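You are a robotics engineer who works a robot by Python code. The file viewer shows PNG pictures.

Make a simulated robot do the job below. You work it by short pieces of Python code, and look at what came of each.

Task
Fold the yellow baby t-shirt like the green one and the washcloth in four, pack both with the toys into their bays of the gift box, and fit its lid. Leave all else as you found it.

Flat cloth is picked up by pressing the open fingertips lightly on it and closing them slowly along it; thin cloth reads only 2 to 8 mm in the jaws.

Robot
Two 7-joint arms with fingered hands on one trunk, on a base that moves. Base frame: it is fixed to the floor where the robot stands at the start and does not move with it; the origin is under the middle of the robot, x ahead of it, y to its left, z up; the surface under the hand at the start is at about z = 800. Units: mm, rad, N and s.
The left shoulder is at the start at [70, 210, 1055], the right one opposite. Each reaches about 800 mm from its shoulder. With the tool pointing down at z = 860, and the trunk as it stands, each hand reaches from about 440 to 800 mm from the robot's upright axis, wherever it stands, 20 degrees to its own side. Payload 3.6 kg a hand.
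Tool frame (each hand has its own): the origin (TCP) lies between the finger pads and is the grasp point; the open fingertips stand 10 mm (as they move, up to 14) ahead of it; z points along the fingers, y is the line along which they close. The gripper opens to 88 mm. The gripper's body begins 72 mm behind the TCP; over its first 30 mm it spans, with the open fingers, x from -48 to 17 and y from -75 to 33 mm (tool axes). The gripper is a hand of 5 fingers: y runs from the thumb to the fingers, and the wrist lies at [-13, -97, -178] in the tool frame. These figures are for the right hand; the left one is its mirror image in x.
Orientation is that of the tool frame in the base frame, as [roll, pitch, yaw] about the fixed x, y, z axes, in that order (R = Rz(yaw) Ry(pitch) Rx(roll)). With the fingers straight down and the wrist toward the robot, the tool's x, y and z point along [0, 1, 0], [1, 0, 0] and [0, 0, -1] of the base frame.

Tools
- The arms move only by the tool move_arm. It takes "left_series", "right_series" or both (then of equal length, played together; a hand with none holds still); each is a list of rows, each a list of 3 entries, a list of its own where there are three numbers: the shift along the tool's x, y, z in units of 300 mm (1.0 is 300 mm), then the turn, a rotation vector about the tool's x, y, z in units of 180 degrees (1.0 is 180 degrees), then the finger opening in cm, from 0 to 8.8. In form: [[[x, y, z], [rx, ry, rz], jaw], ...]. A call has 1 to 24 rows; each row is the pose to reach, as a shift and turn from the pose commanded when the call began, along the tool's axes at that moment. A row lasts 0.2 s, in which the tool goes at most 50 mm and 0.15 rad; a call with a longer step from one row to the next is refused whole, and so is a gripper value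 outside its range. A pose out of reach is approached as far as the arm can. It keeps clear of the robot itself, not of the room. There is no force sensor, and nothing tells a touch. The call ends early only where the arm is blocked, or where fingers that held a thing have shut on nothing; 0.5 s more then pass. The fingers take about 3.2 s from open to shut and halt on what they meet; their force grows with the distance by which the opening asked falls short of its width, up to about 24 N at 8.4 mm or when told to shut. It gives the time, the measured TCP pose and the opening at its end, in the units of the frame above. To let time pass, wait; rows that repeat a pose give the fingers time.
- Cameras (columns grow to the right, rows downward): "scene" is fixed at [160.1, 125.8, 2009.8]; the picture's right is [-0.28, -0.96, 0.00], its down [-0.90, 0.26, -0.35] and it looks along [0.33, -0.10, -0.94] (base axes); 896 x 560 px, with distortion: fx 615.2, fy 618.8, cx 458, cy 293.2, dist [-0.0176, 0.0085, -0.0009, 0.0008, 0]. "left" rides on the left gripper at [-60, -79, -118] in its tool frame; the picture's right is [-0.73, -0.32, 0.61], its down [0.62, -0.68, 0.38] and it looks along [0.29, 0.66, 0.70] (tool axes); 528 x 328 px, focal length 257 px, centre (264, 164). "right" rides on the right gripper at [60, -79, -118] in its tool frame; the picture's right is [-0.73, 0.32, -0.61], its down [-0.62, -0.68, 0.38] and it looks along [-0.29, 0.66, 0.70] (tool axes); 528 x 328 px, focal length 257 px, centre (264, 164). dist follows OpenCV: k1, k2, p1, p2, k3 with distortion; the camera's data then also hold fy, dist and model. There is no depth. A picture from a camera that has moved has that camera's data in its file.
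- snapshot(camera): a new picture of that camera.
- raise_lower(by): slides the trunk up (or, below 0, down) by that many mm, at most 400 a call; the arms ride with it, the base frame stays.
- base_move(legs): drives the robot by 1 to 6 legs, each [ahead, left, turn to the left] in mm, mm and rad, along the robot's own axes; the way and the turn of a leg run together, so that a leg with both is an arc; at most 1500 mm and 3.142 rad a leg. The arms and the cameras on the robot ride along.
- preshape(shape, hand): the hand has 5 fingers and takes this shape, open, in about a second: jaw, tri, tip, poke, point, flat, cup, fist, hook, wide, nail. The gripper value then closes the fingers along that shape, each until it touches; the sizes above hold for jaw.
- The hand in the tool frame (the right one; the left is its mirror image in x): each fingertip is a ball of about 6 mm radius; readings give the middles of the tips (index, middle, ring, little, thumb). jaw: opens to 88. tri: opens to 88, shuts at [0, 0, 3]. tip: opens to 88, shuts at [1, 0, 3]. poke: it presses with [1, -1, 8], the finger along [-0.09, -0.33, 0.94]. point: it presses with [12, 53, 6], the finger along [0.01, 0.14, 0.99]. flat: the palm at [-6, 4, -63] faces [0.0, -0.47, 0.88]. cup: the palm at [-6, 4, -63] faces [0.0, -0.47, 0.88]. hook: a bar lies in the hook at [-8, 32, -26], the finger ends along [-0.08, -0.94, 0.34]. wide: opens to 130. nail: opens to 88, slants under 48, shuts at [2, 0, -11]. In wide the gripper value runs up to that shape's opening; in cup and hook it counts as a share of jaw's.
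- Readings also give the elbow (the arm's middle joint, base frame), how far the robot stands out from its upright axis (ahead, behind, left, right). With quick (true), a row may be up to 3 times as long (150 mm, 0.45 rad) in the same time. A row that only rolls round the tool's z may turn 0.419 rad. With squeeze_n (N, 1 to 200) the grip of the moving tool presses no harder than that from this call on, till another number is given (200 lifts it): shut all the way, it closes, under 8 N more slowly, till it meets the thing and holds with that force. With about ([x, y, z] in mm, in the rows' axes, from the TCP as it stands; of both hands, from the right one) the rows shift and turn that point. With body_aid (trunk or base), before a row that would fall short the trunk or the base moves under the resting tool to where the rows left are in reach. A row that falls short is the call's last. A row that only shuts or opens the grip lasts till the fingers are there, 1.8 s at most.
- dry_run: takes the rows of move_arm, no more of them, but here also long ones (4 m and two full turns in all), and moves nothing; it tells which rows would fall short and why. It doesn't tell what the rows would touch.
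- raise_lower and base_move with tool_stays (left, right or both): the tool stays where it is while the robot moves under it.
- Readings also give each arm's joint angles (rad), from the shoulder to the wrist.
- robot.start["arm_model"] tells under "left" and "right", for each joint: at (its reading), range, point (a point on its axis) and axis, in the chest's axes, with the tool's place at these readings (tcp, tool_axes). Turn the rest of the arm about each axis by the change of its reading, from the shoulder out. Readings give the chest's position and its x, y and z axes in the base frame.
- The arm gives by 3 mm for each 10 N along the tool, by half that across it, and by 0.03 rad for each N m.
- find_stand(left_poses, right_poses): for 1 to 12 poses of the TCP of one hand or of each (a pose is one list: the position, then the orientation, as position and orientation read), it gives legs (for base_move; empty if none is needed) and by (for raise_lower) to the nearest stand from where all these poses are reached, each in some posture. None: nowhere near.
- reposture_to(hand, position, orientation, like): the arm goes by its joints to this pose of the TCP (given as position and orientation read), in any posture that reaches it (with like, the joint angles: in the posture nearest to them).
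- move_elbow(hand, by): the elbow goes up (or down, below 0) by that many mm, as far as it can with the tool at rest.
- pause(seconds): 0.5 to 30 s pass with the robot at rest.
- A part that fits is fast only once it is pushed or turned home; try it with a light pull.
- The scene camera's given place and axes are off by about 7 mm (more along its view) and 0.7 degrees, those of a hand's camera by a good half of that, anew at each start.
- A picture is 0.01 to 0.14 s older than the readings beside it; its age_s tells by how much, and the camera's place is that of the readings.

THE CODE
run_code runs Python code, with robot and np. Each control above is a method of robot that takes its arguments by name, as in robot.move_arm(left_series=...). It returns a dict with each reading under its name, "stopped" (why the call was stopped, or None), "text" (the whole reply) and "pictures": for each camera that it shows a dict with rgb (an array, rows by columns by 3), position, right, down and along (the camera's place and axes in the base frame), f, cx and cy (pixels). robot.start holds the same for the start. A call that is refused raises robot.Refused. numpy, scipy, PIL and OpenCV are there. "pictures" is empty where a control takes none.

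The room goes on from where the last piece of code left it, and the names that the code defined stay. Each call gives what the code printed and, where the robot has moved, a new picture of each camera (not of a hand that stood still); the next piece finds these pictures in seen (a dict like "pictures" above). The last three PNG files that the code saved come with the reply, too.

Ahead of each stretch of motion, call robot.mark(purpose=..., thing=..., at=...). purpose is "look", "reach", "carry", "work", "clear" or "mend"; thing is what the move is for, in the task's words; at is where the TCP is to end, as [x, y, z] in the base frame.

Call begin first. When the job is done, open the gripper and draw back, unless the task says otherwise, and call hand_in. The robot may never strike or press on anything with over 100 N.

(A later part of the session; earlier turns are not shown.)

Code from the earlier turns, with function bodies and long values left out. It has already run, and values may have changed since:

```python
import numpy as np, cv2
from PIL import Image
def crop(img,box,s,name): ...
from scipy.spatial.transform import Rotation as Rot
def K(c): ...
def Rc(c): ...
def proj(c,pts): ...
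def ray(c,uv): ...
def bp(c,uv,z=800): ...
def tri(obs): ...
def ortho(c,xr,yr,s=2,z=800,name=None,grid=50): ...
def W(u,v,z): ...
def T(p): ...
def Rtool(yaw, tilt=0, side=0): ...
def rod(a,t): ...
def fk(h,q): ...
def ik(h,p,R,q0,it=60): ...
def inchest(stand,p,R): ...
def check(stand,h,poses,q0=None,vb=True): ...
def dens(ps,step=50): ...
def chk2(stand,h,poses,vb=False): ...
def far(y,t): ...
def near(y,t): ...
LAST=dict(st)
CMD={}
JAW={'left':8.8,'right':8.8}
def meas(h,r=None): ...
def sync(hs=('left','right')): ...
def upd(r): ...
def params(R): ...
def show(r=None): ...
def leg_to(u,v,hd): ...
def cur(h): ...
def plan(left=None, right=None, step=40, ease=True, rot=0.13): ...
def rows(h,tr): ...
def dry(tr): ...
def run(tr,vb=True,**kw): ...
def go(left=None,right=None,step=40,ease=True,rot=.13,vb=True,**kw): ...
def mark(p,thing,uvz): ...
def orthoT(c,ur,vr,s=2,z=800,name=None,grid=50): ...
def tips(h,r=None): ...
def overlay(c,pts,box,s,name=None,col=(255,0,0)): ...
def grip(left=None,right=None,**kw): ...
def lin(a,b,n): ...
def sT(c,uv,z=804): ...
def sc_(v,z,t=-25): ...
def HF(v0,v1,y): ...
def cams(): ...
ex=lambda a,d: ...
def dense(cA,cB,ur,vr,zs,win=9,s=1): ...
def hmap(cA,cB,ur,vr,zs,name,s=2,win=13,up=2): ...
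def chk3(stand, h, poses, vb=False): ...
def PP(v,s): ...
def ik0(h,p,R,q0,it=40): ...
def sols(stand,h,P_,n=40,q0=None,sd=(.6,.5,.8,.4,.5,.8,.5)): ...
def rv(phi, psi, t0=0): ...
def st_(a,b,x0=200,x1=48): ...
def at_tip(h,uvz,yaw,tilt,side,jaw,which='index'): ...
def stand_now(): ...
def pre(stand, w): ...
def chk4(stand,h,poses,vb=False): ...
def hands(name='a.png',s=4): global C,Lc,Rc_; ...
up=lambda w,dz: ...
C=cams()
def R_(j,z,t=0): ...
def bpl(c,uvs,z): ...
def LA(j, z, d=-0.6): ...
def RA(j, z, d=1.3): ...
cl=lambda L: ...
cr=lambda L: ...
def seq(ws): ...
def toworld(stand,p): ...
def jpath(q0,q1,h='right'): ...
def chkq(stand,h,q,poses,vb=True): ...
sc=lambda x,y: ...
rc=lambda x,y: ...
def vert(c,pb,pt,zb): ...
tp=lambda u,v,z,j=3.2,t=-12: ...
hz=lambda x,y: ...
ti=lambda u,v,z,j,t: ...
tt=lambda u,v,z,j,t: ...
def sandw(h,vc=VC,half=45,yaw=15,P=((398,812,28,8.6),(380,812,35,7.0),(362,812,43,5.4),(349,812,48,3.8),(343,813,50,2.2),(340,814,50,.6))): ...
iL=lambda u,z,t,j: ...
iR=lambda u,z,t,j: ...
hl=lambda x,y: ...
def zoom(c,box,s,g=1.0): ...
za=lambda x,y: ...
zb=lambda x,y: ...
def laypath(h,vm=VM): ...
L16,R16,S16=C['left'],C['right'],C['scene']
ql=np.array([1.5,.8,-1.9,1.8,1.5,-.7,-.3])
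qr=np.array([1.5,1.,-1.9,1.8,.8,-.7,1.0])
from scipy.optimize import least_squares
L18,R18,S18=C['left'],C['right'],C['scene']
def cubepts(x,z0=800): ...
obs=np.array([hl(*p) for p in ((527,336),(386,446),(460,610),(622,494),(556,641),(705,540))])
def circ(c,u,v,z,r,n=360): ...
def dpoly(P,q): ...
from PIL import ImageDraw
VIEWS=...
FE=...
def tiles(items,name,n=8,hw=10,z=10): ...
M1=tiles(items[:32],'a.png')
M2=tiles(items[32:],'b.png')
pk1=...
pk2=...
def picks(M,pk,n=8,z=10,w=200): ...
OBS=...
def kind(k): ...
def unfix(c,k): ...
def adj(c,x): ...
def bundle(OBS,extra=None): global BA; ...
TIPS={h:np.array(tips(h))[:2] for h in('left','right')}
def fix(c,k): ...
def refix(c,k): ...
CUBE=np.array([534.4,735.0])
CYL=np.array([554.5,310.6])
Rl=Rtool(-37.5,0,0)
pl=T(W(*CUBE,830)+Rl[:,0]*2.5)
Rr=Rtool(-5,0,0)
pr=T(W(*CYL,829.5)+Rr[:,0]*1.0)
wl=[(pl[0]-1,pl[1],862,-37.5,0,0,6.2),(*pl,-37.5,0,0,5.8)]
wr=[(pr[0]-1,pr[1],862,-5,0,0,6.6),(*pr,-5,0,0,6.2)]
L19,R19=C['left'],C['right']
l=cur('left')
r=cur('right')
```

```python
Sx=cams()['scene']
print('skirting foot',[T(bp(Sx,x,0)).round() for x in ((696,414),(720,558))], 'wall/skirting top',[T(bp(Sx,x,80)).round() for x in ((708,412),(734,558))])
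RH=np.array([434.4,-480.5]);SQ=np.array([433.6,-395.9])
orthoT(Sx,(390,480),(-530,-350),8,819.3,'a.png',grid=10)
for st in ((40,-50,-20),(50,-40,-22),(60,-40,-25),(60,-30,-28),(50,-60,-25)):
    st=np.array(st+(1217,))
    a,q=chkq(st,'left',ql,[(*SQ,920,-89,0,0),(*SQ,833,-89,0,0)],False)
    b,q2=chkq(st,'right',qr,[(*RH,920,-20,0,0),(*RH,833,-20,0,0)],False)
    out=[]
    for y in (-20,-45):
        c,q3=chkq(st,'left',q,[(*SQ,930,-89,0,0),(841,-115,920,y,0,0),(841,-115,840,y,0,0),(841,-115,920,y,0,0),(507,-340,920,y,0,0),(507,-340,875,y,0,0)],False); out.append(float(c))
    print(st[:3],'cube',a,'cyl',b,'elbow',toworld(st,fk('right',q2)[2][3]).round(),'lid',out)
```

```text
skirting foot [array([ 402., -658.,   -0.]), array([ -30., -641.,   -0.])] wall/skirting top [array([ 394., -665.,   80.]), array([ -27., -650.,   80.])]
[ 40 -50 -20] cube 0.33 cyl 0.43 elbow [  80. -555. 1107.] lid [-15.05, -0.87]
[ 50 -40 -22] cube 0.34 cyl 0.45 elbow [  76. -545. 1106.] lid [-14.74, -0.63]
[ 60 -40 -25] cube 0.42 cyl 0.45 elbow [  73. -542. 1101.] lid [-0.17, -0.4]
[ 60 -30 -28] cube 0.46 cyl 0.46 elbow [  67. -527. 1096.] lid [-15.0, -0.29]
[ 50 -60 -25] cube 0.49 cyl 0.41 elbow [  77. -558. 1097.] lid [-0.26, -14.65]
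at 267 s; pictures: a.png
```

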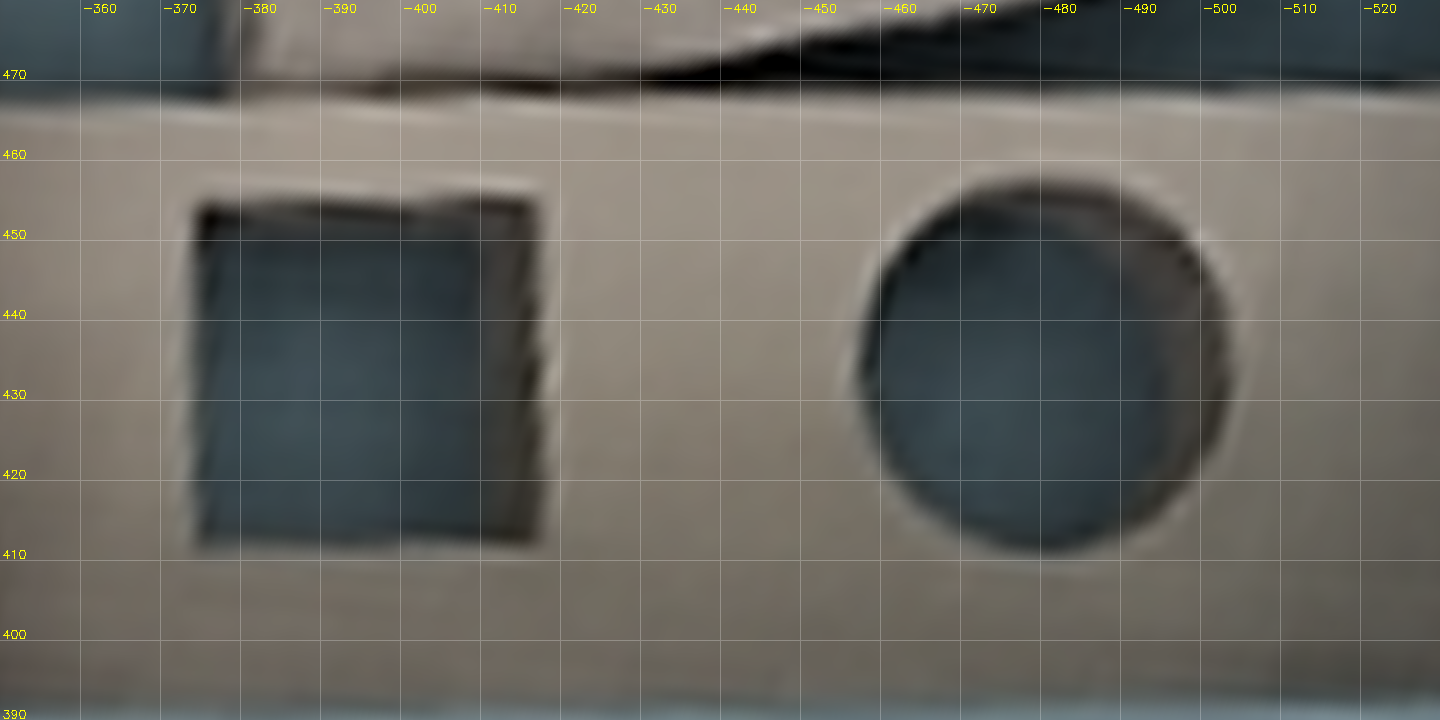

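```python
RH=np.array([434.3,-480.4])
st=np.array((40,-50,-20,stand_now()[3]))
l=cur('left');r=cur('right')
pl=pre(st,(500,-170,925,-65,0,0,l[6])); pr=pre(st,(RH[0]+5,RH[1]+12,915,-20,0,0,r[6]))
print(np.round(pl),np.round(pr))
tr=plan([up(l,35),pl],[up(r,35),pr],step=34)
d=robot.dry_run(**{h+'_series':rows(h,t) for h,t in tr.items()}); print(d['text'][:60],len(tr['left']))
if d['text'].startswith('every'):
    mark('carry','toys',(*RH,915)); r=run(tr)
    if not r['stopped'] and LAST['left_opening']>31 and LAST['right_opening']>32:
        jl,jr=JAW['left'],JAW['right']
        r=upd(robot.base_move(legs=[leg_to(*st[:3])])); print(r['stopped']); sync(); JAW['left'],JAW['right']=jl,jr; show()
    hands('h0.png')
```

```text
[456. 526. 925. -45.   0.   0.   3.] [500. 225. 915.  -0.   0.   0.   3.]
every row is in reach
left fingertips at the last pose, as n 10
left uvz [456.2 527.4 924.8] ang [-45.2  -0.1   0.1] open 34.7 dev [ 0.3  1.2 -0.2] q [ 1.18  0.74 -1.48  2.01  0.89 -0.97  0.58] elb [ 278.  874. 1124.]
right uvz [500.4 225.6 914.9] ang [-0.3 -0.2 -0. ] open 35.5 dev [ 0.5  0.7 -0.1] q [ 1.19  1.1  -1.51  1.99  0.71 -1.03  1.13] elb [ 204.    7. 1156.]
t 270.2 stop None base [-18. 483.] -0.2 chest z 1216.7
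None
left uvz [ 500.1 -175.   924.9] ang [-65.1  -0.1   0.1] open 34.7 dev [0. 0. 0.] q [ 1.18  0.74 -1.48  2.01  0.89 -0.97  0.58] elb [ 451.  211. 1124.]
right uvz [ 439.  -473.3  915.1] ang [-20.2  -0.2  -0. ] open 35.4 dev [0. 0. 0.] q [ 1.19  1.1  -1.51  1.99  0.71 -1.04  1.13] elb [  86. -578. 1156.]
t 274.2 stop None base [ 36. -58.] -20.0 chest z 1216.7
at 274 s; pictures: scene, right, left, h0.png
```

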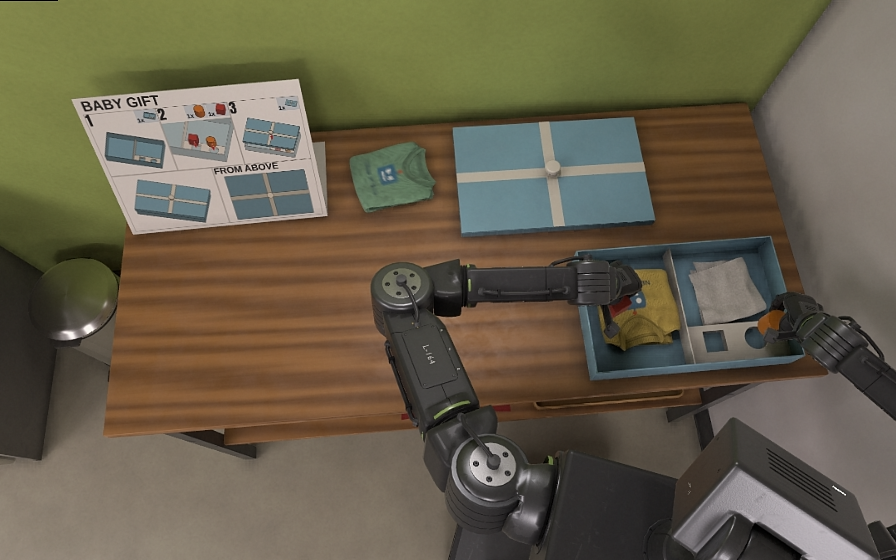

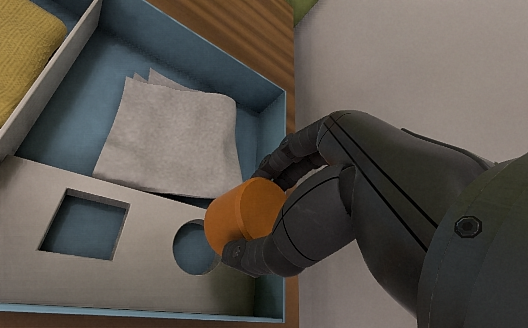

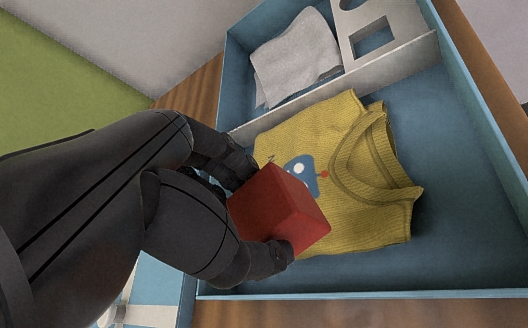

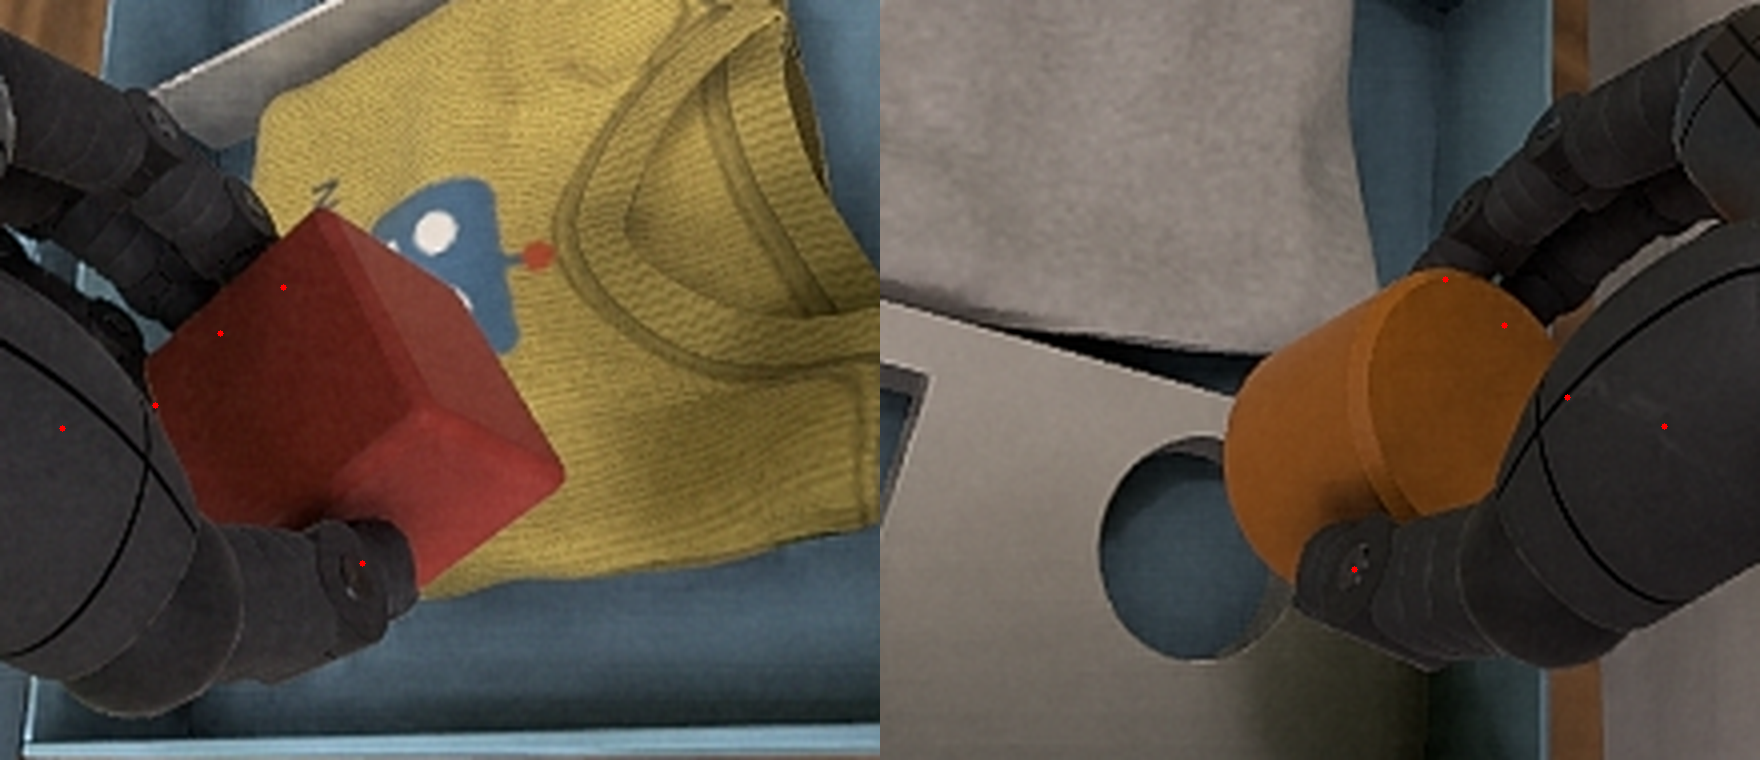

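```python
L21,R21,S21=C['left'],C['right'],C['scene']
def tool(h): return np.array(LAST[h+'_position']),Rot.from_euler('xyz',LAST[h+'_orientation']).as_matrix()
def edgefit(c,curve,x0,score,iters=4,rad=3,prior=None,vb=True,mask=None):
    # curve(x)-> Nx2 pixels, Nx2 normals ; snaps to strongest gradient of `score` image along normal
    from scipy.ndimage import map_coordinates,gaussian_filter
    im=gaussian_filter(score.astype(float),.6);x=np.array(x0,float)
    for it in range(iters):
        P,N=curve(x);t=np.arange(-rad,rad+.01,.1) if it==0 else np.arange(-1.5,1.51,.1)
        Q=P[:,None]+N[:,None]*t[None,:,None]
        val=map_coordinates(im,[Q[...,1],Q[...,0]],order=3,mode='nearest');g=np.abs(np.gradient(val,axis=1))
        k=g.argmax(1);ok=(k>0)&(k<len(t)-1)&(g.max(1)>.3*np.median(g.max(1)))
        if mask is not None: ok&=mask(P)
        E=Q[np.arange(len(P)),k]
        def res(y):
            r=((curve(y)[0]-E)*N).sum(1)[ok]/.3
            return np.r_[r,prior(y)] if prior else r
        s=least_squares(res,x,loss='soft_l1');x=s.x
    if vb: print('n',ok.sum(),'rms px %.2f'%(np.sqrt(np.mean((s.fun[:ok.sum()]*.3)**2))))
    return x,E[ok]
def pn(c,pts,tan):
    P=proj(c,pts);D=proj(c,pts+tan*.05)-P;N=np.c_[-D[:,1],D[:,0]];return P,N/np.linalg.norm(N,axis=1)[:,None]
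def ring(c,ctr,A,B,r,a):
    pts=ctr+r*(np.outer(np.cos(a),A)+np.outer(np.sin(a),B));return pn(c,pts,-np.outer(np.sin(a),A)+np.outer(np.cos(a),B))
UU,VV,ZZ=W(1,0,0),W(0,1,0),np.array([0,0,1.])
gray=lambda c:c['rgb'].astype(float).mean(2)
xh,Eh=edgefit(R21,lambda x:ring(R21,W(x[0],x[1],819.3),UU,VV,x[2],np.radians(np.arange(-15,225,4))),[*RH,23.4],gray(R21));print('hole',xh.round(1))
pT,RT=tool('right')
def cylgeo(x):
    R=RT@Rot.from_rotvec([x[3],x[4],0]).as_matrix();return pT+RT@x[:3],R   # centre of the cylinder, axes
def cylcurve(x,c=R21,r=21.5,H=38.2):
    ctr,R=cylgeo(x);ax=R[:,2];d=c['position']-ctr;d=d-ax*(d@ax);D=np.linalg.norm(d);A=d/D;B=np.cross(ax,A);t=np.arccos(r/D)
    o=[ring(c,ctr+ax*(H/2-1.2),A,B,r,np.linspace(-t,t,40)),ring(c,ctr-ax*H/2,A,B,r-1.6,np.linspace(t,2*np.pi-t,40))]
    for s in(-t,t):
        z=np.linspace(-H/2+4,H/2-4,20);o.append(pn(c,ctr+r*(A*np.cos(s)+B*np.sin(s))+np.outer(z,ax),np.tile(ax,(20,1))))
    return np.vstack([a for a,b in o]),np.vstack([b for a,b in o])
org=lambda c:c['rgb'][...,0].astype(float)-c['rgb'][...,2]
def overlay2(c,box,s,*sets):
    im=Image.fromarray(zoom(c,box,s));d=ImageDraw.Draw(im)
    for P,col in zip(sets,((0,255,0),(255,0,255),(0,255,255))):
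        for p in P: x,y=(p[0]+.5-box[0])*s,(p[1]+.5-box[1])*s;d.ellipse((x-1.5,y-1.5,x+1.5,y+1.5),fill=col)
    return np.array(im)
msk=lambda P:~(((P[:,0]>220)&(P[:,1]>236))|((P[:,0]>272)&(P[:,1]>194)))
xc,Ec=edgefit(R21,cylcurve,[-1,-1.5,10.3,0,0],org(R21),mask=msk,prior=lambda y:[y[3]/.05,y[4]/.05,(y[2]-10.3)/1.]);print('cyl in hand',xc[:3].round(1),np.degrees(xc[3:]).round(1))
Image.fromarray(overlay2(R21,(160,165,300,290),10,cylcurve(xc)[0],Ec,Eh)).save('a.png')
print(np.round(LAST['right_fingertips'],1).tolist())
```

```text
n 55 rms px 0.18
hole [ 434.3 -481.1   23.6]
n 63 rms px 0.26
cyl in hand [-1.1 -3.3  7.4] [4.5 2.9]
[[5.2, 22.9, 3.1], [-9.0, 24.3, 4.1], [-23.5, 17.6, 0.4], [-36.8, 17.7, -9.8], [-0.5, -27.6, 2.9]]
at 274 s; pictures: a.png
```

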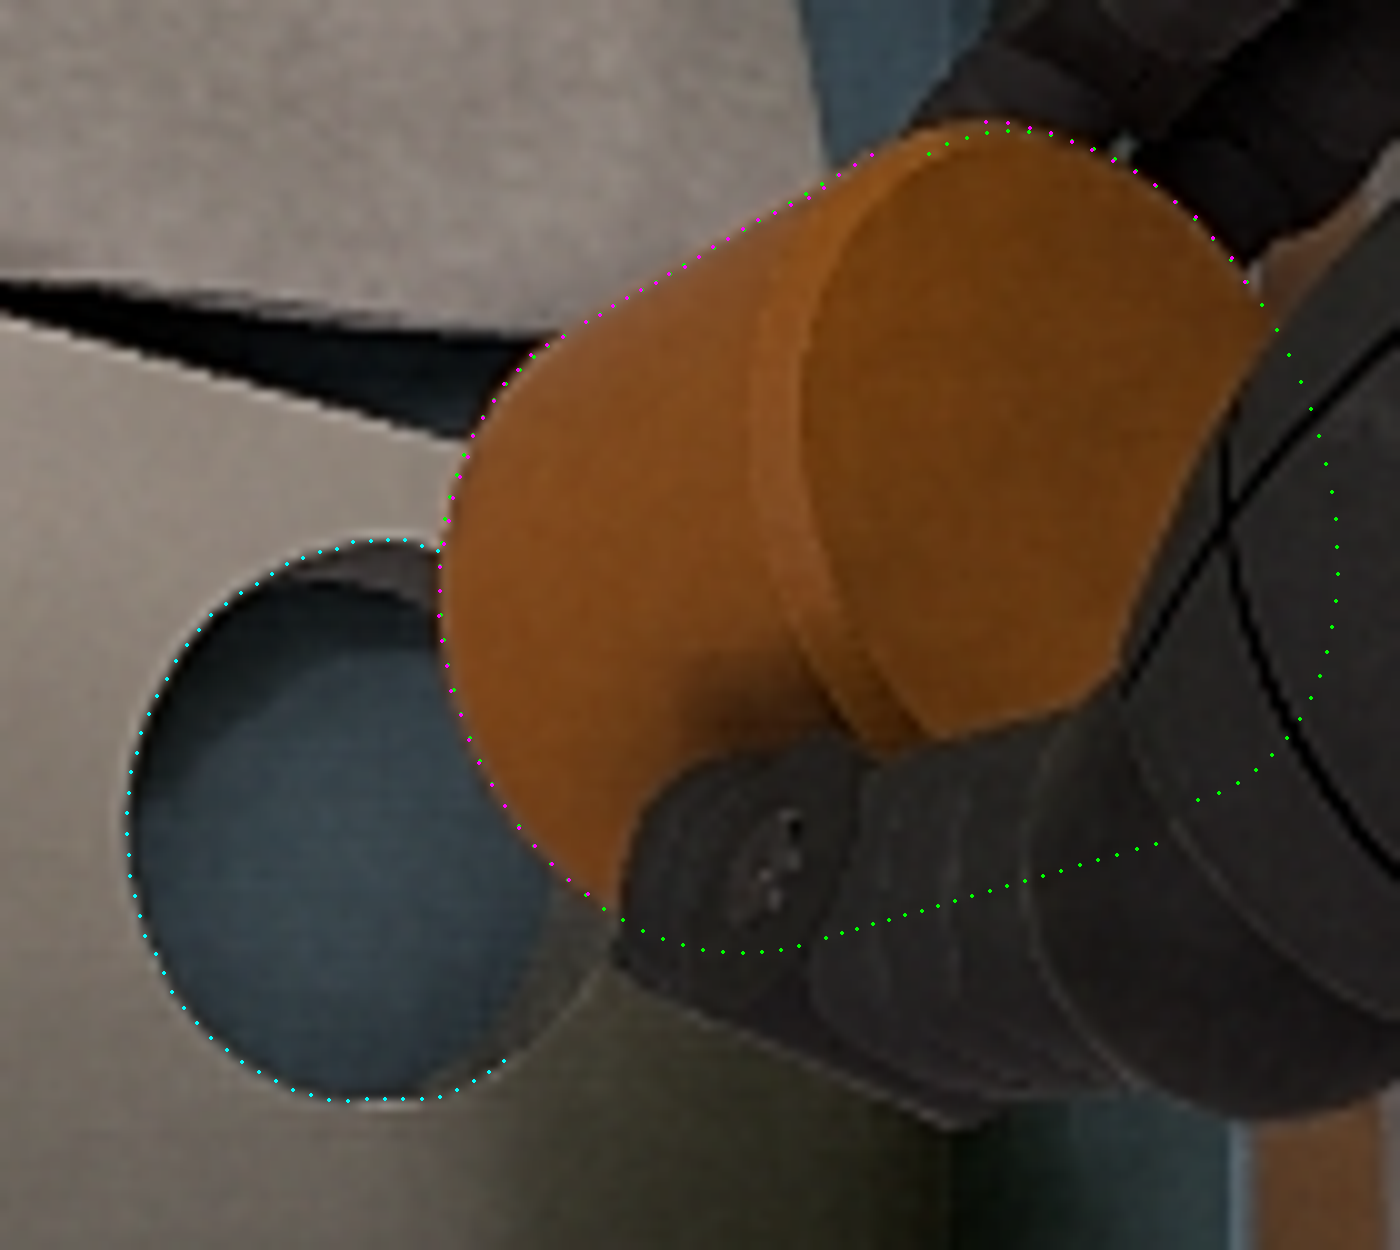

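```python
def cylcurve2(c,base,ax,r,H,ch):
    # base: centre of bottom face, ax: up
    d=c['position']-base;d=d-ax*(d@ax);D=np.linalg.norm(d);A=d/D;B=np.cross(ax,A);t=np.arccos(r/D)
    o=[ring(c,base+ax*ch,A,B,r,np.linspace(-t,t,40)),ring(c,base+ax*H,A,B,r-ch,np.linspace(0,2*np.pi,70)),ring(c,base+ax*(H-ch),A,B,r,np.linspace(-t*.7,t*.7,25))]
    for s in(-t,t):
        z=np.linspace(5,H-5,20);o.append(pn(c,base+r*(A*np.cos(s)+B*np.sin(s))+np.outer(z,ax),np.tile(ax,(20,1))))
    return np.vstack([a for a,b in o]),np.vstack([b for a,b in o])
red=lambda c:c['rgb'][...,0].astype(float)-.6*c['rgb'][...,2]
m19=lambda P:~(((P[:,0]>212)&(P[:,1]>249))|((P[:,0]>268)&(P[:,1]>190))|((P[:,0]>245)&(P[:,1]>238)))
x19,E19=edgefit(R19,lambda x:cylcurve2(R19,W(x[0],x[1],800.3),ZZ,*x[2:5]),[554.5,310.6,21.5,38.2,2],red(R19),mask=m19);print(x19.round(1))
def cc(x): 
    ax=-(RT@Rot.from_rotvec([x[3],x[4],0]).as_matrix())[:,2]; return cylcurve2(R21,pT+RT@x[:3],ax,*x19[2:5])
xc,Ec=edgefit(R21,cc,[-1,-2,29.3,0,0],red(R21),mask=msk,prior=lambda y:[y[3]/.05,y[4]/.05,(y[2]-29.3)/1.],iters=6);print('base in hand',xc[:3].round(1),np.degrees(xc[3:]).round(1))
Image.fromarray(np.hstack([overlay2(R19,(195,165,300,270),8,E19),overlay2(R21,(195,165,300,270),8,cc(xc)[0],Ec)])).save('a.png')
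# cube
def cubecurve(c,ctr,R,s=38.5,edges=(((1,1,-1),(-1,1,-1)),((-1,1,-1),(-1,1,1)),((-1,1,1),(-1,-1,1)),((-1,-1,1),(1,-1,1)),((1,1,-1),(1,-1,-1))),bev=.35):
    o=[]
    for a,b in edges:
        a=np.array(a,float);b=np.array(b,float);t=np.linspace(.12,.88,16)[:,None];k=(a==b)
        p=(a+(b-a)*t)*(s/2-bev*k);o.append(pn(c,ctr+p@R.T,np.tile(R@(b-a)/2,(16,1))))
    return np.vstack([a for a,b in o]),np.vstack([b for a,b in o])
pL,RL=tool('left')
cu=lambda x:cubecurve(L21,pL+RL@x[:3],RL@Rot.from_rotvec(x[3:6]).as_matrix())
mc=lambda P:~(((P[:,0]<296)&(P[:,1]>236))|((P[:,0]<240)&(P[:,1]>215)))
xq,Eq=edgefit(L21,cu,[-3.3,1,10,0,0,0],org(L21),mask=mc,prior=lambda y:[y[3]/.02,y[4]/.02,(y[2]-10)/.7],iters=6);print('cube in hand',xq[:3].round(1),np.degrees(xq[3:]).round(1))
Image.fromarray(overlay2(L21,(215,150,345,275),8,cu(xq)[0],Eq)).save('b.png')
```

```text
n 97 rms px 0.36
[554.2 310.3  22.   39.8   2. ]
n 93 rms px 0.44
base in hand [-1.5 -2.9 28.7] [0.1 1. ]
n 60 rms px 0.34
cube in hand [-4.9  0.   6.6] [-0.5 -0.2 -1.9]
at 274 s; pictures: a.png, b.png
```

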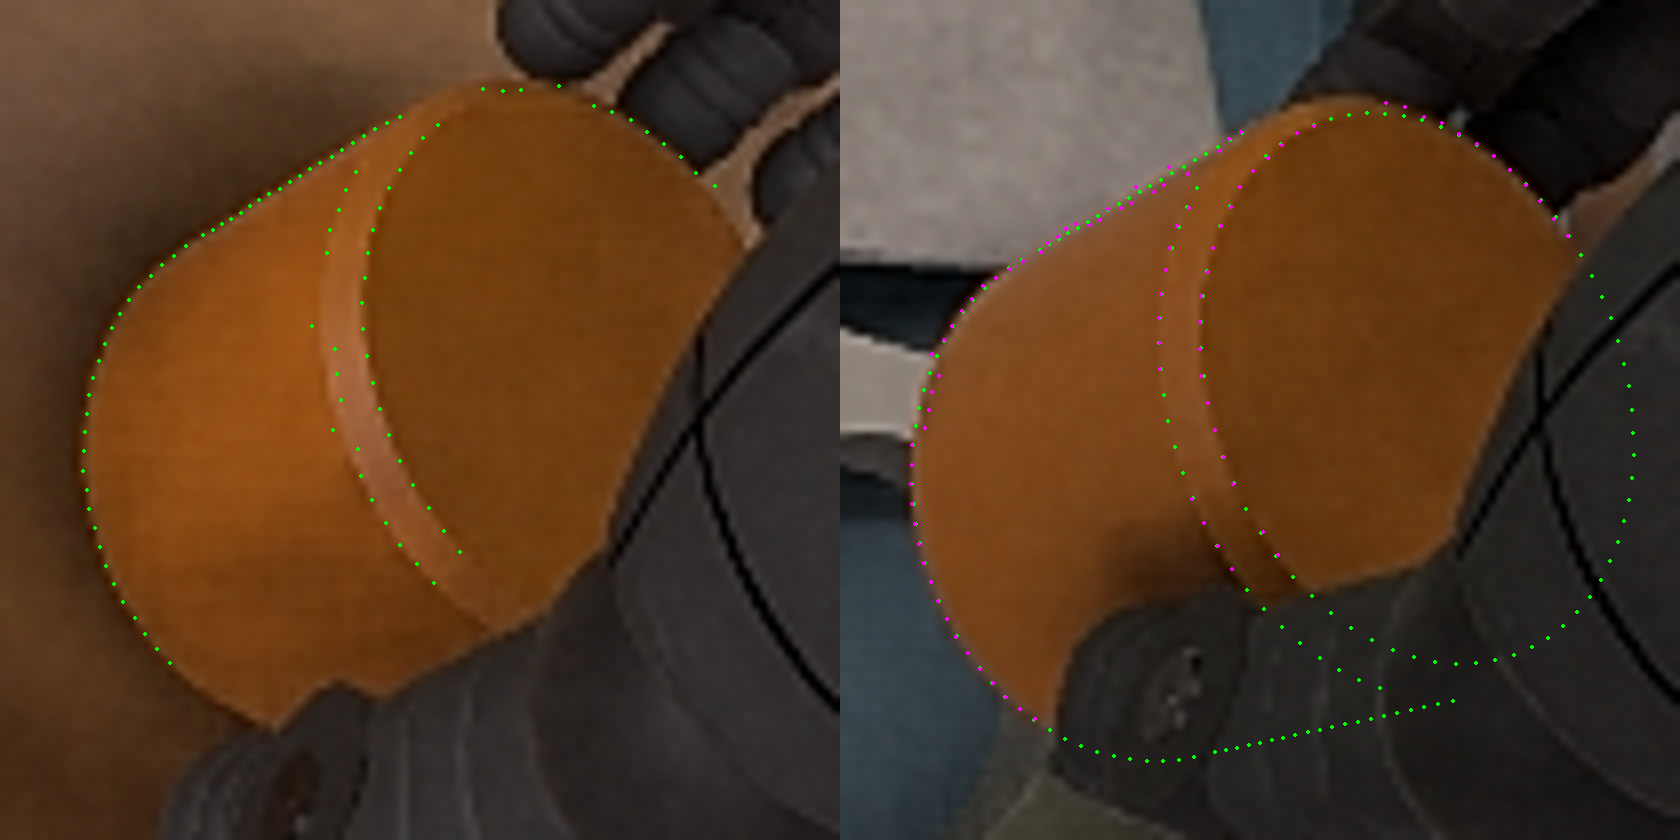

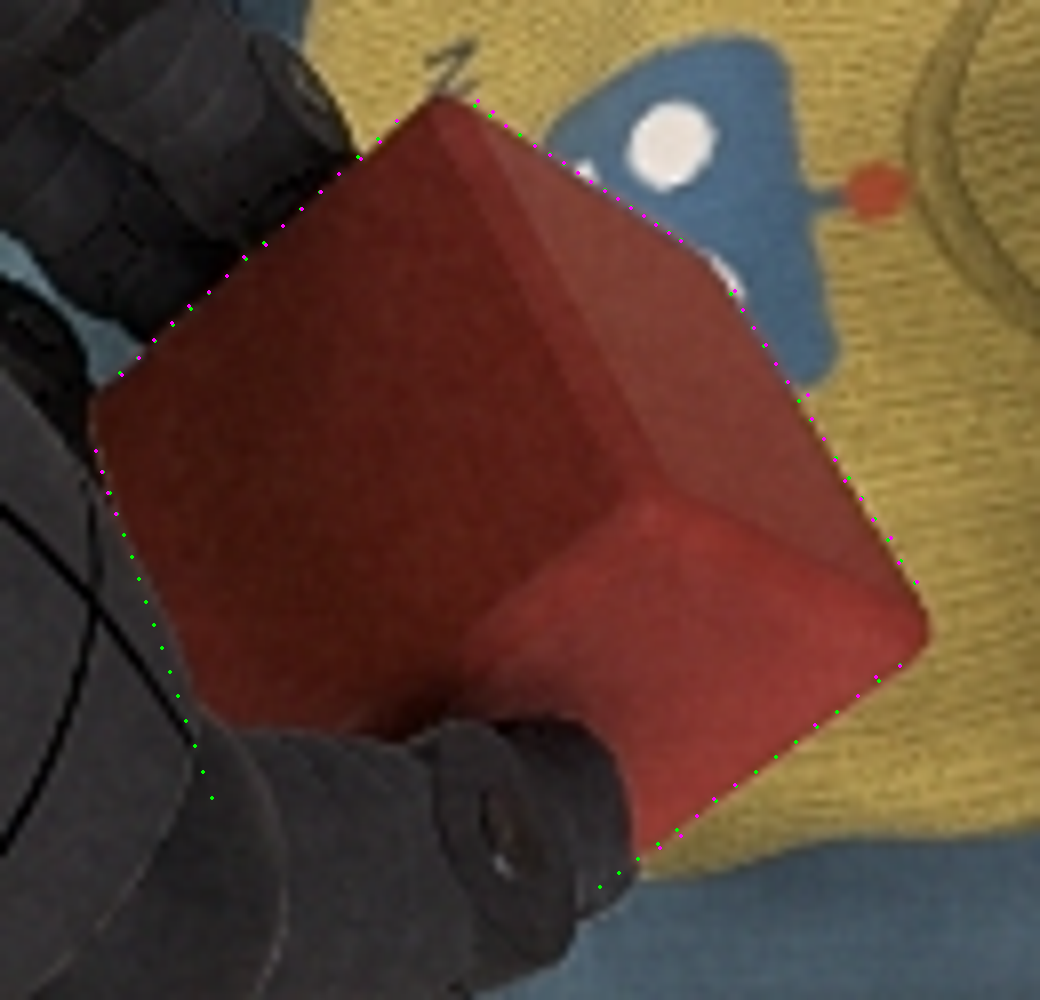

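```python
RH=np.array([434.3,-480.9])
def cylpose(zb,j=None): 
    R=Rtool(-20,0,-0.5);return (*T(W(*RH,zb)-R@np.array([-1.5,-2.9,28.7])),-20,0,-0.5,JAW['right'] if j is None else j)
w=[cylpose(850),cylpose(823)]
mark('carry','cylinder',w[-1]); go(None,w,step=20)
hands('h0.png')
R22=C['right'];pT,RT=tool('right')
xh,Eh=edgefit(R22,lambda x:ring(R22,W(x[0],x[1],819.3),UU,VV,23.6,np.radians(np.arange(60,200,4))),RH,gray(R22),rad=2);print('hole',xh.round(1))
b=pT+RT@np.array([-1.5,-2.9,28.7]);print('cyl base',T(b).round(1))
Image.fromarray(overlay2(R22,(180,165,300,285),9,cylcurve2(R22,b,-RT[:,2],*x19[2:5])[0],Eh,ring(R22,W(*RH,819.3),UU,VV,23.6,np.radians(np.arange(0,360,8)))[0])).save('a.png')
```

```text
left uvz [ 500.1 -174.9  924.9] ang [-65.1  -0.1   0.1] open 34.7 dev [-0.   0.1  0. ] q [ 1.18  0.74 -1.48  2.01  0.89 -0.97  0.58] elb [ 451.  211. 1124.]
right uvz [ 437.5 -479.7  851.7] ang [-20.1  -0.2  -0.4] open 35.7 dev [-0.1  0.5  0. ] q [ 1.06  1.05 -1.54  1.87  0.56 -0.92  1.18] elb [  91. -570. 1130.]
t 275.9 stop None base [ 36. -58.] -20.0 chest z 1216.7
n 30 rms px 0.19
hole [ 434.1 -480.8]
cyl base [ 434.1 -480.3  823. ]
at 276 s; pictures: scene, right, h0.png, a.png
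```

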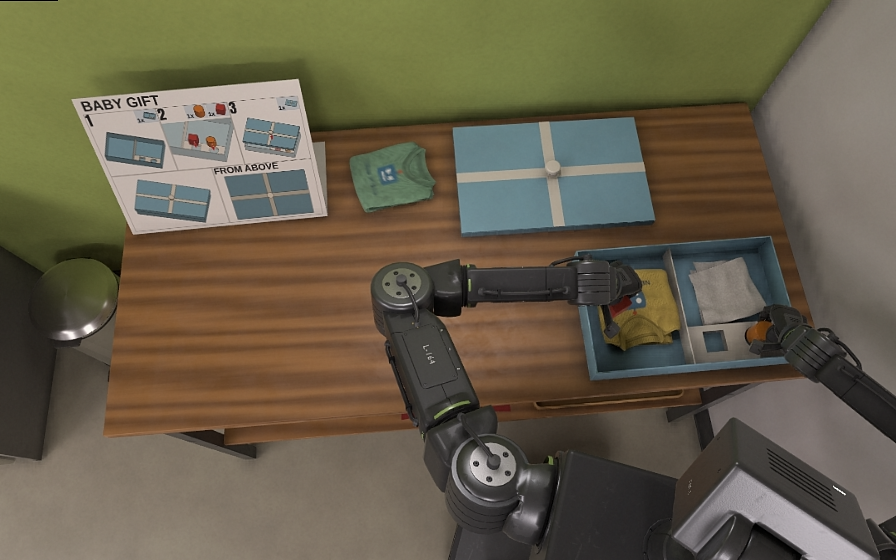

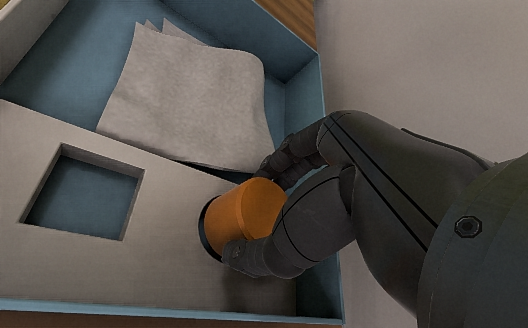

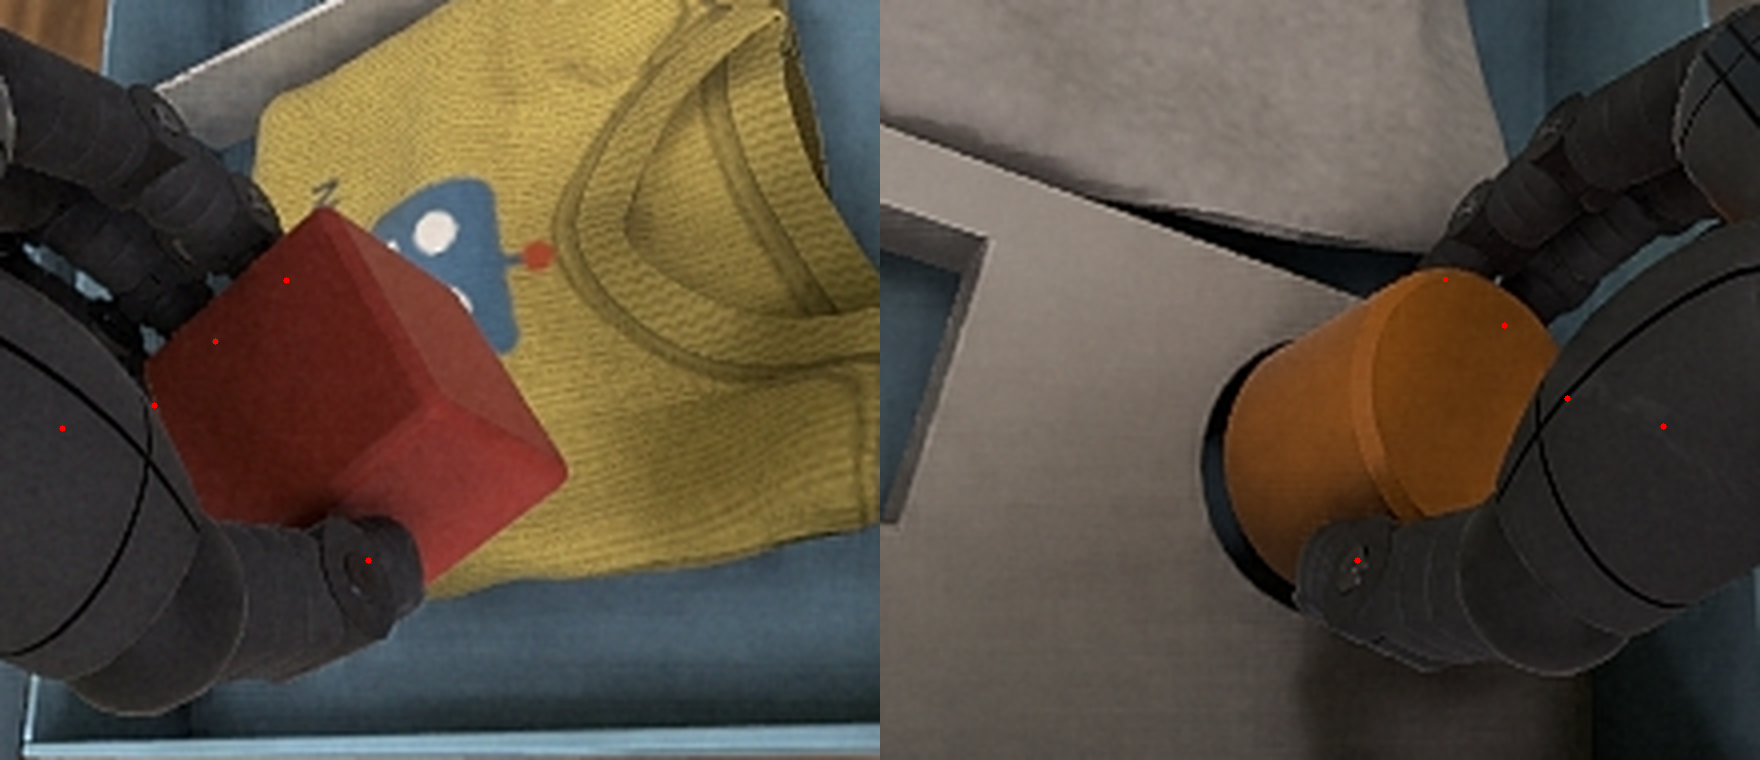

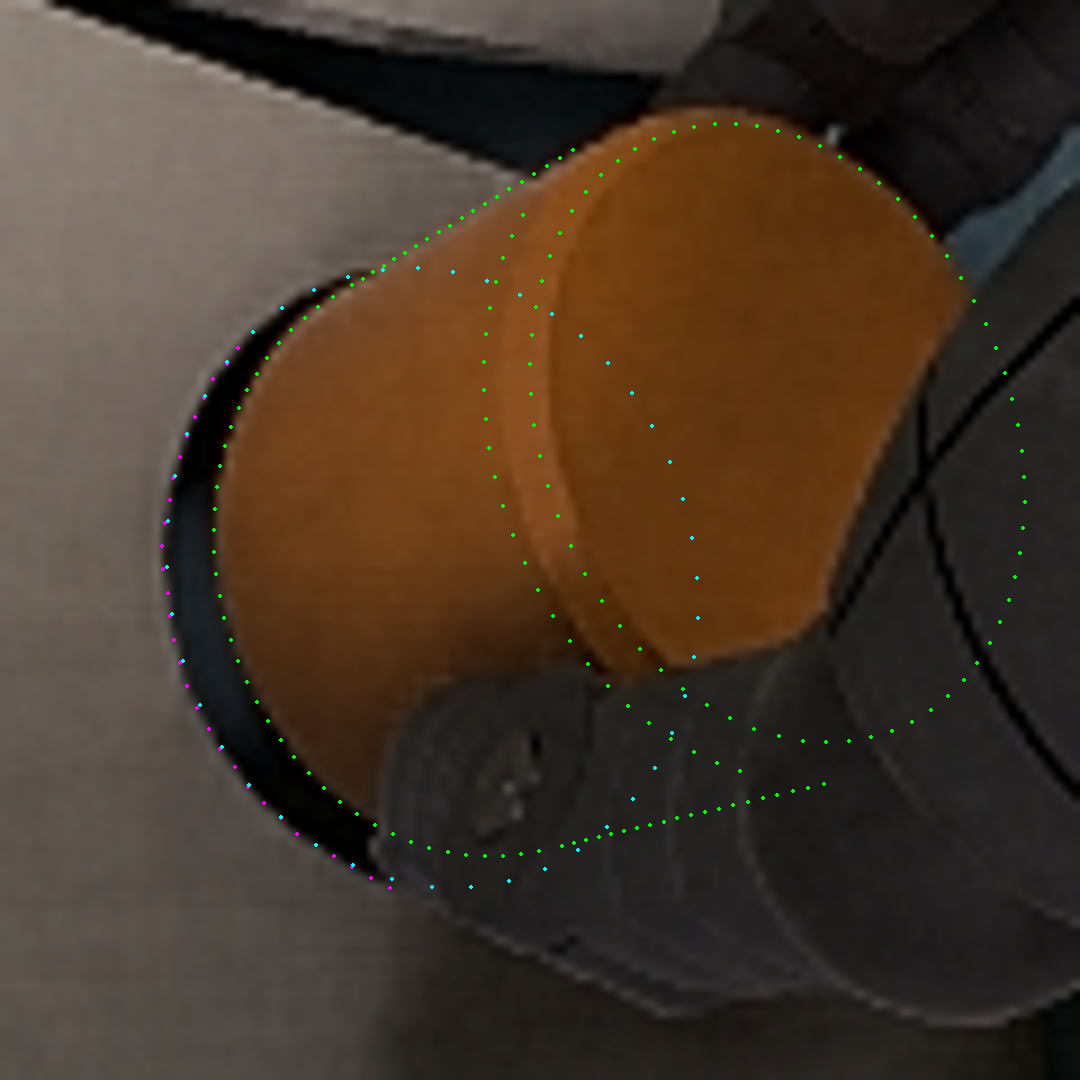

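```python
RH=np.array([434.3,-481.1])
tr={'right':np.array([cylpose(z) for z in (818,812,807,804,802.3)])}
mark('carry','cylinder',tr['right'][-1]); run(tr)
hands('h0.png')
R23=C['right'];pT,RT=tool('right')
def cc(x): 
    ax=-(RT@Rot.from_rotvec([x[3],x[4],0]).as_matrix())[:,2]; return [a[40:] for a in cylcurve2(R23,pT+RT@x[:3],ax,*x19[2:5])]
xc,Ec=edgefit(R23,cc,[-1.5,-2.9,28.2,0,0],red(R23),mask=msk,prior=lambda y:[y[3]/.02,y[4]/.02,(y[2]-28.2)/1.5],iters=6);print('base',T(pT+RT@xc[:3]).round(1),np.degrees(xc[3:]).round(1))
```

```text
left uvz [ 499.9 -174.5  925.1] ang [-65.1   0.    0.1] open 34.9 dev [-0.2  0.6  0.2] q [ 1.18  0.74 -1.48  2.01  0.89 -0.97  0.58] elb [ 451.  211. 1124.]
right uvz [ 437.6 -480.2  832.6] ang [-20.1  -0.1  -0.4] open 35.8 dev [-0.   0.2  1.6] q [ 1.02  1.03 -1.54  1.83  0.52 -0.89  1.2 ] elb [  93. -568. 1121.]
t 277.5 stop None base [ 35. -58.] -20.0 chest z 1216.7
n 67 rms px 0.29
base [ 434.8 -481.2  804.1] [-0.4  0.6]
at 277 s; pictures: scene, right, h0.png
```

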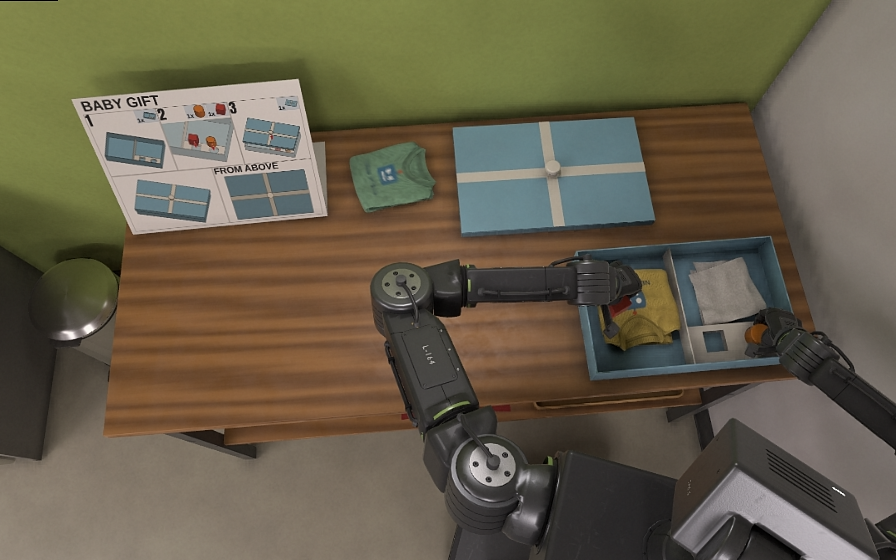

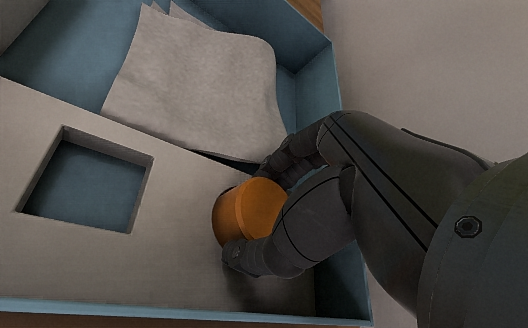

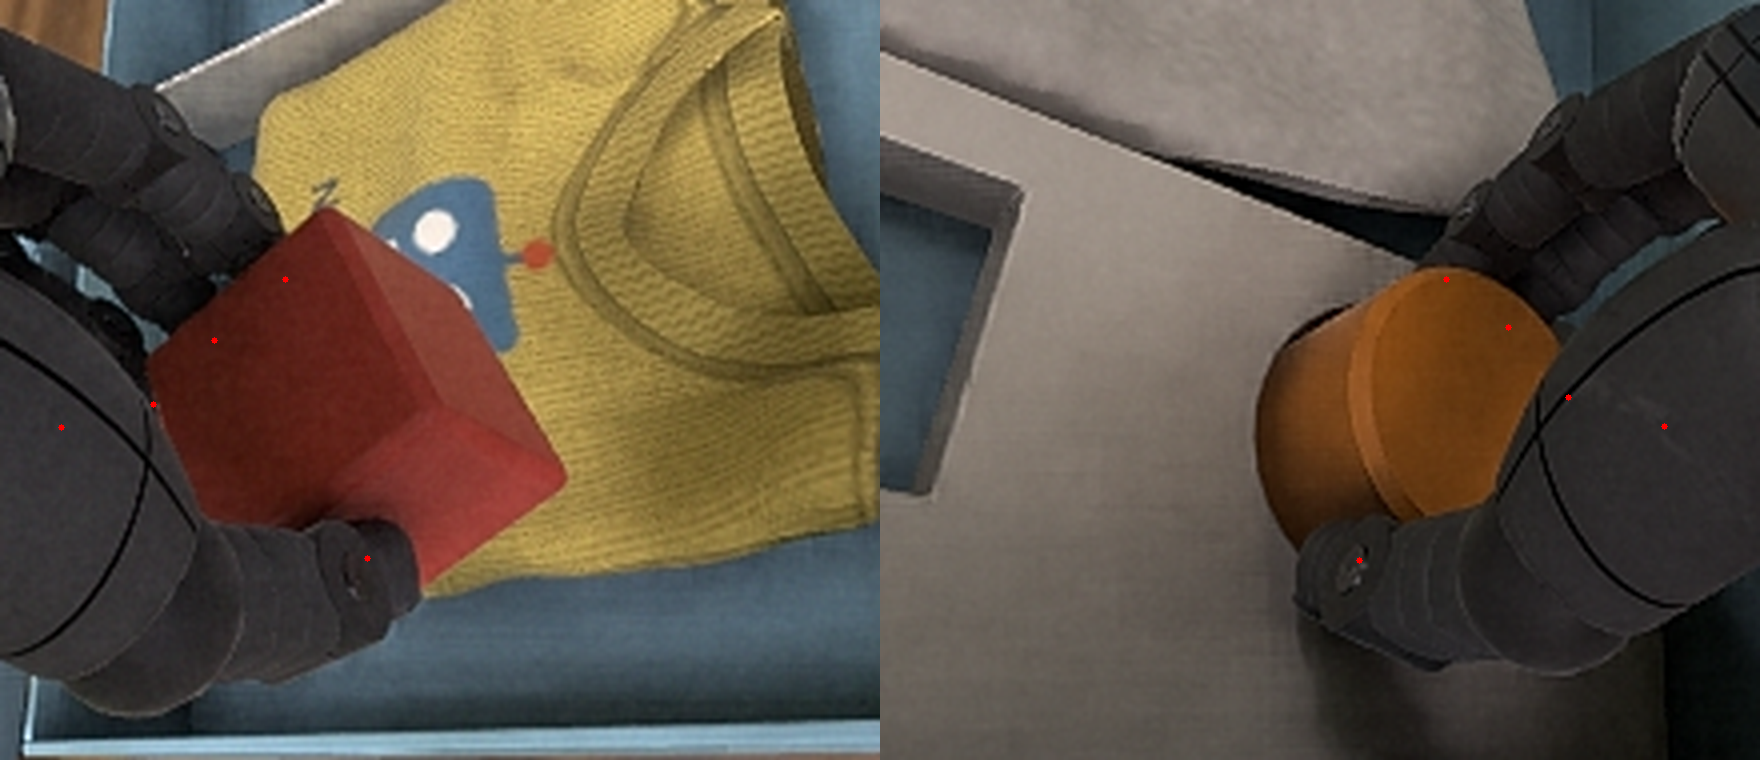

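```python
pL,RL=tool('left');Lx=C['left']
cu=lambda x:cubecurve(Lx,pL+RL@x[:3],RL@Rot.from_rotvec(x[3:6]).as_matrix(),s=40,bev=.6)
xq,Eq=edgefit(Lx,cu,[-4,1,9.5,0,0,0],org(Lx),mask=mc,prior=lambda y:[y[3]/.02,y[4]/.02,(y[2]-9.5)/.7],iters=6);print('cube in hand',xq[:3].round(1),np.degrees(xq[3:]).round(1))
def cubepose(zb,j=None,yaw=-89.3):
    Rc_=Rtool(yaw,0,0);R=Rc_@Rot.from_rotvec([0,0,xq[5]]).as_matrix().T
    return (*T(W(*SQ,zb+20)-R@xq[:3]),*params(R),JAW['left'] if j is None else j)
print(np.round(cubepose(823),1))
r=cur('right');r[2]+=1.2
tr0=np.array([np.r_[r[:6],j] for j in (4.2,4.8,5.4,5.5)]+[np.r_[r[:2],r[2]+dz,r[3:6],5.5] for dz in (10,32)])
e=tr0[-1]
CMDs=dict(CMD);JAWs=dict(JAW)
CMD['right']=(W(*e[:3]),Rtool(*e[3:6]));JAW['right']=5.5
cp=cubepose(823)
t2=plan([(495,-185,925,-66,0,0,JAW['left']),(470,-260,920,-76,0,0,JAW['left']),(cp[0]+4,cp[1]+18,905,-87,0,0,JAW['left']),up(cp,25),cp],
        [(425,-482,905,-18,5,0,5.3),(360,-492,915,-12,20,0,4.5),(305,-500,900,-8,33,0,3.6),(292,-502,890,-7,37,0,3.2),(290,-502,888,-7,38,0,3.0)],step=32)
CMD.update(CMDs);JAW.update(JAWs)
tr={'right':np.vstack([tr0,t2['right']]),'left':np.vstack([np.tile(cur('left'),(len(tr0),1)),t2['left']])}
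d=robot.dry_run(**{h+'_series':rows(h,t) for h,t in tr.items()}); print(d['text'][:400],len(tr['left']))
print(chkq(stand_now(),'right',LAST['right_joint angles'],list(t2['right'][::3])+[t2['right'][-1]],True))
```

```text
n 56 rms px 0.25
cube in hand [-3.8  1.5  9.8] [-0.3  0.5 -1.3]
[ 437.4 -394.4  852.8  -90.6   -0.     0.     2.9]
every row is in reach
left fingertips at the last pose, as now bent (base frame): [[339.0, -497.0, 850.0], [354.0, -501.0, 850.0], [368.0, -497.0, 853.0], [380.0, -501.0, 863.0], [353.0, -452.0, 851.0]]
right fingertips at the last pose, as now bent (base frame): [[205.0, -551.0, 900.0], [200.0, -565.0, 900.0], [189.0, -576.0, 898.0], [180.0, -587.0, 907.0], [165.0, -543.0, 870.0]] 17
[ 435. -481.  882.  -19.    1.   -0.] err 0 [ 1.01  1.08 -1.41  1.92  0.6  -0.96  1.1 ] elb [  76. -571. 1131.]
[ 402. -486.  898.  -16.   10.   -0.] err 0 [ 0.84  1.25 -1.29  2.09  0.39 -0.85  1.18] elb [  21. -578. 1140.]
[ 368. -491.  915.  -13.   18.    0.] err 0 [ 0.63  1.42 -1.18  2.22  0.1  -0.69  1.37] elb [ -27. -578. 1164.]
[ 323. -497.  908.   -9.   29.    0.] err 0 [ 0.35  1.57 -1.17  2.25 -0.7  -0.61  2.03] elb [ -60. -574. 1196.]
[ 290. -502.  888.   -7.   38.    0.] err 0 [ 0.18  1.58 -1.22  2.15 -1.28 -0.78  2.48] elb [ -65. -573. 1194.]
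[ 290. -502.  888.   -7.   38.    0.] err 0 [ 0.14  1.58 -1.18  2.15 -1.29 -0.79  2.48] elb [ -65. -573. 1193.]
(np.float64(0.27), array([ 0.1367863 ,  1.57658224, -1.18120761,  2.14983901, -1.28903817,
       -0.78988249,  2.48479767]))
at 277 s; pictures: scene
```

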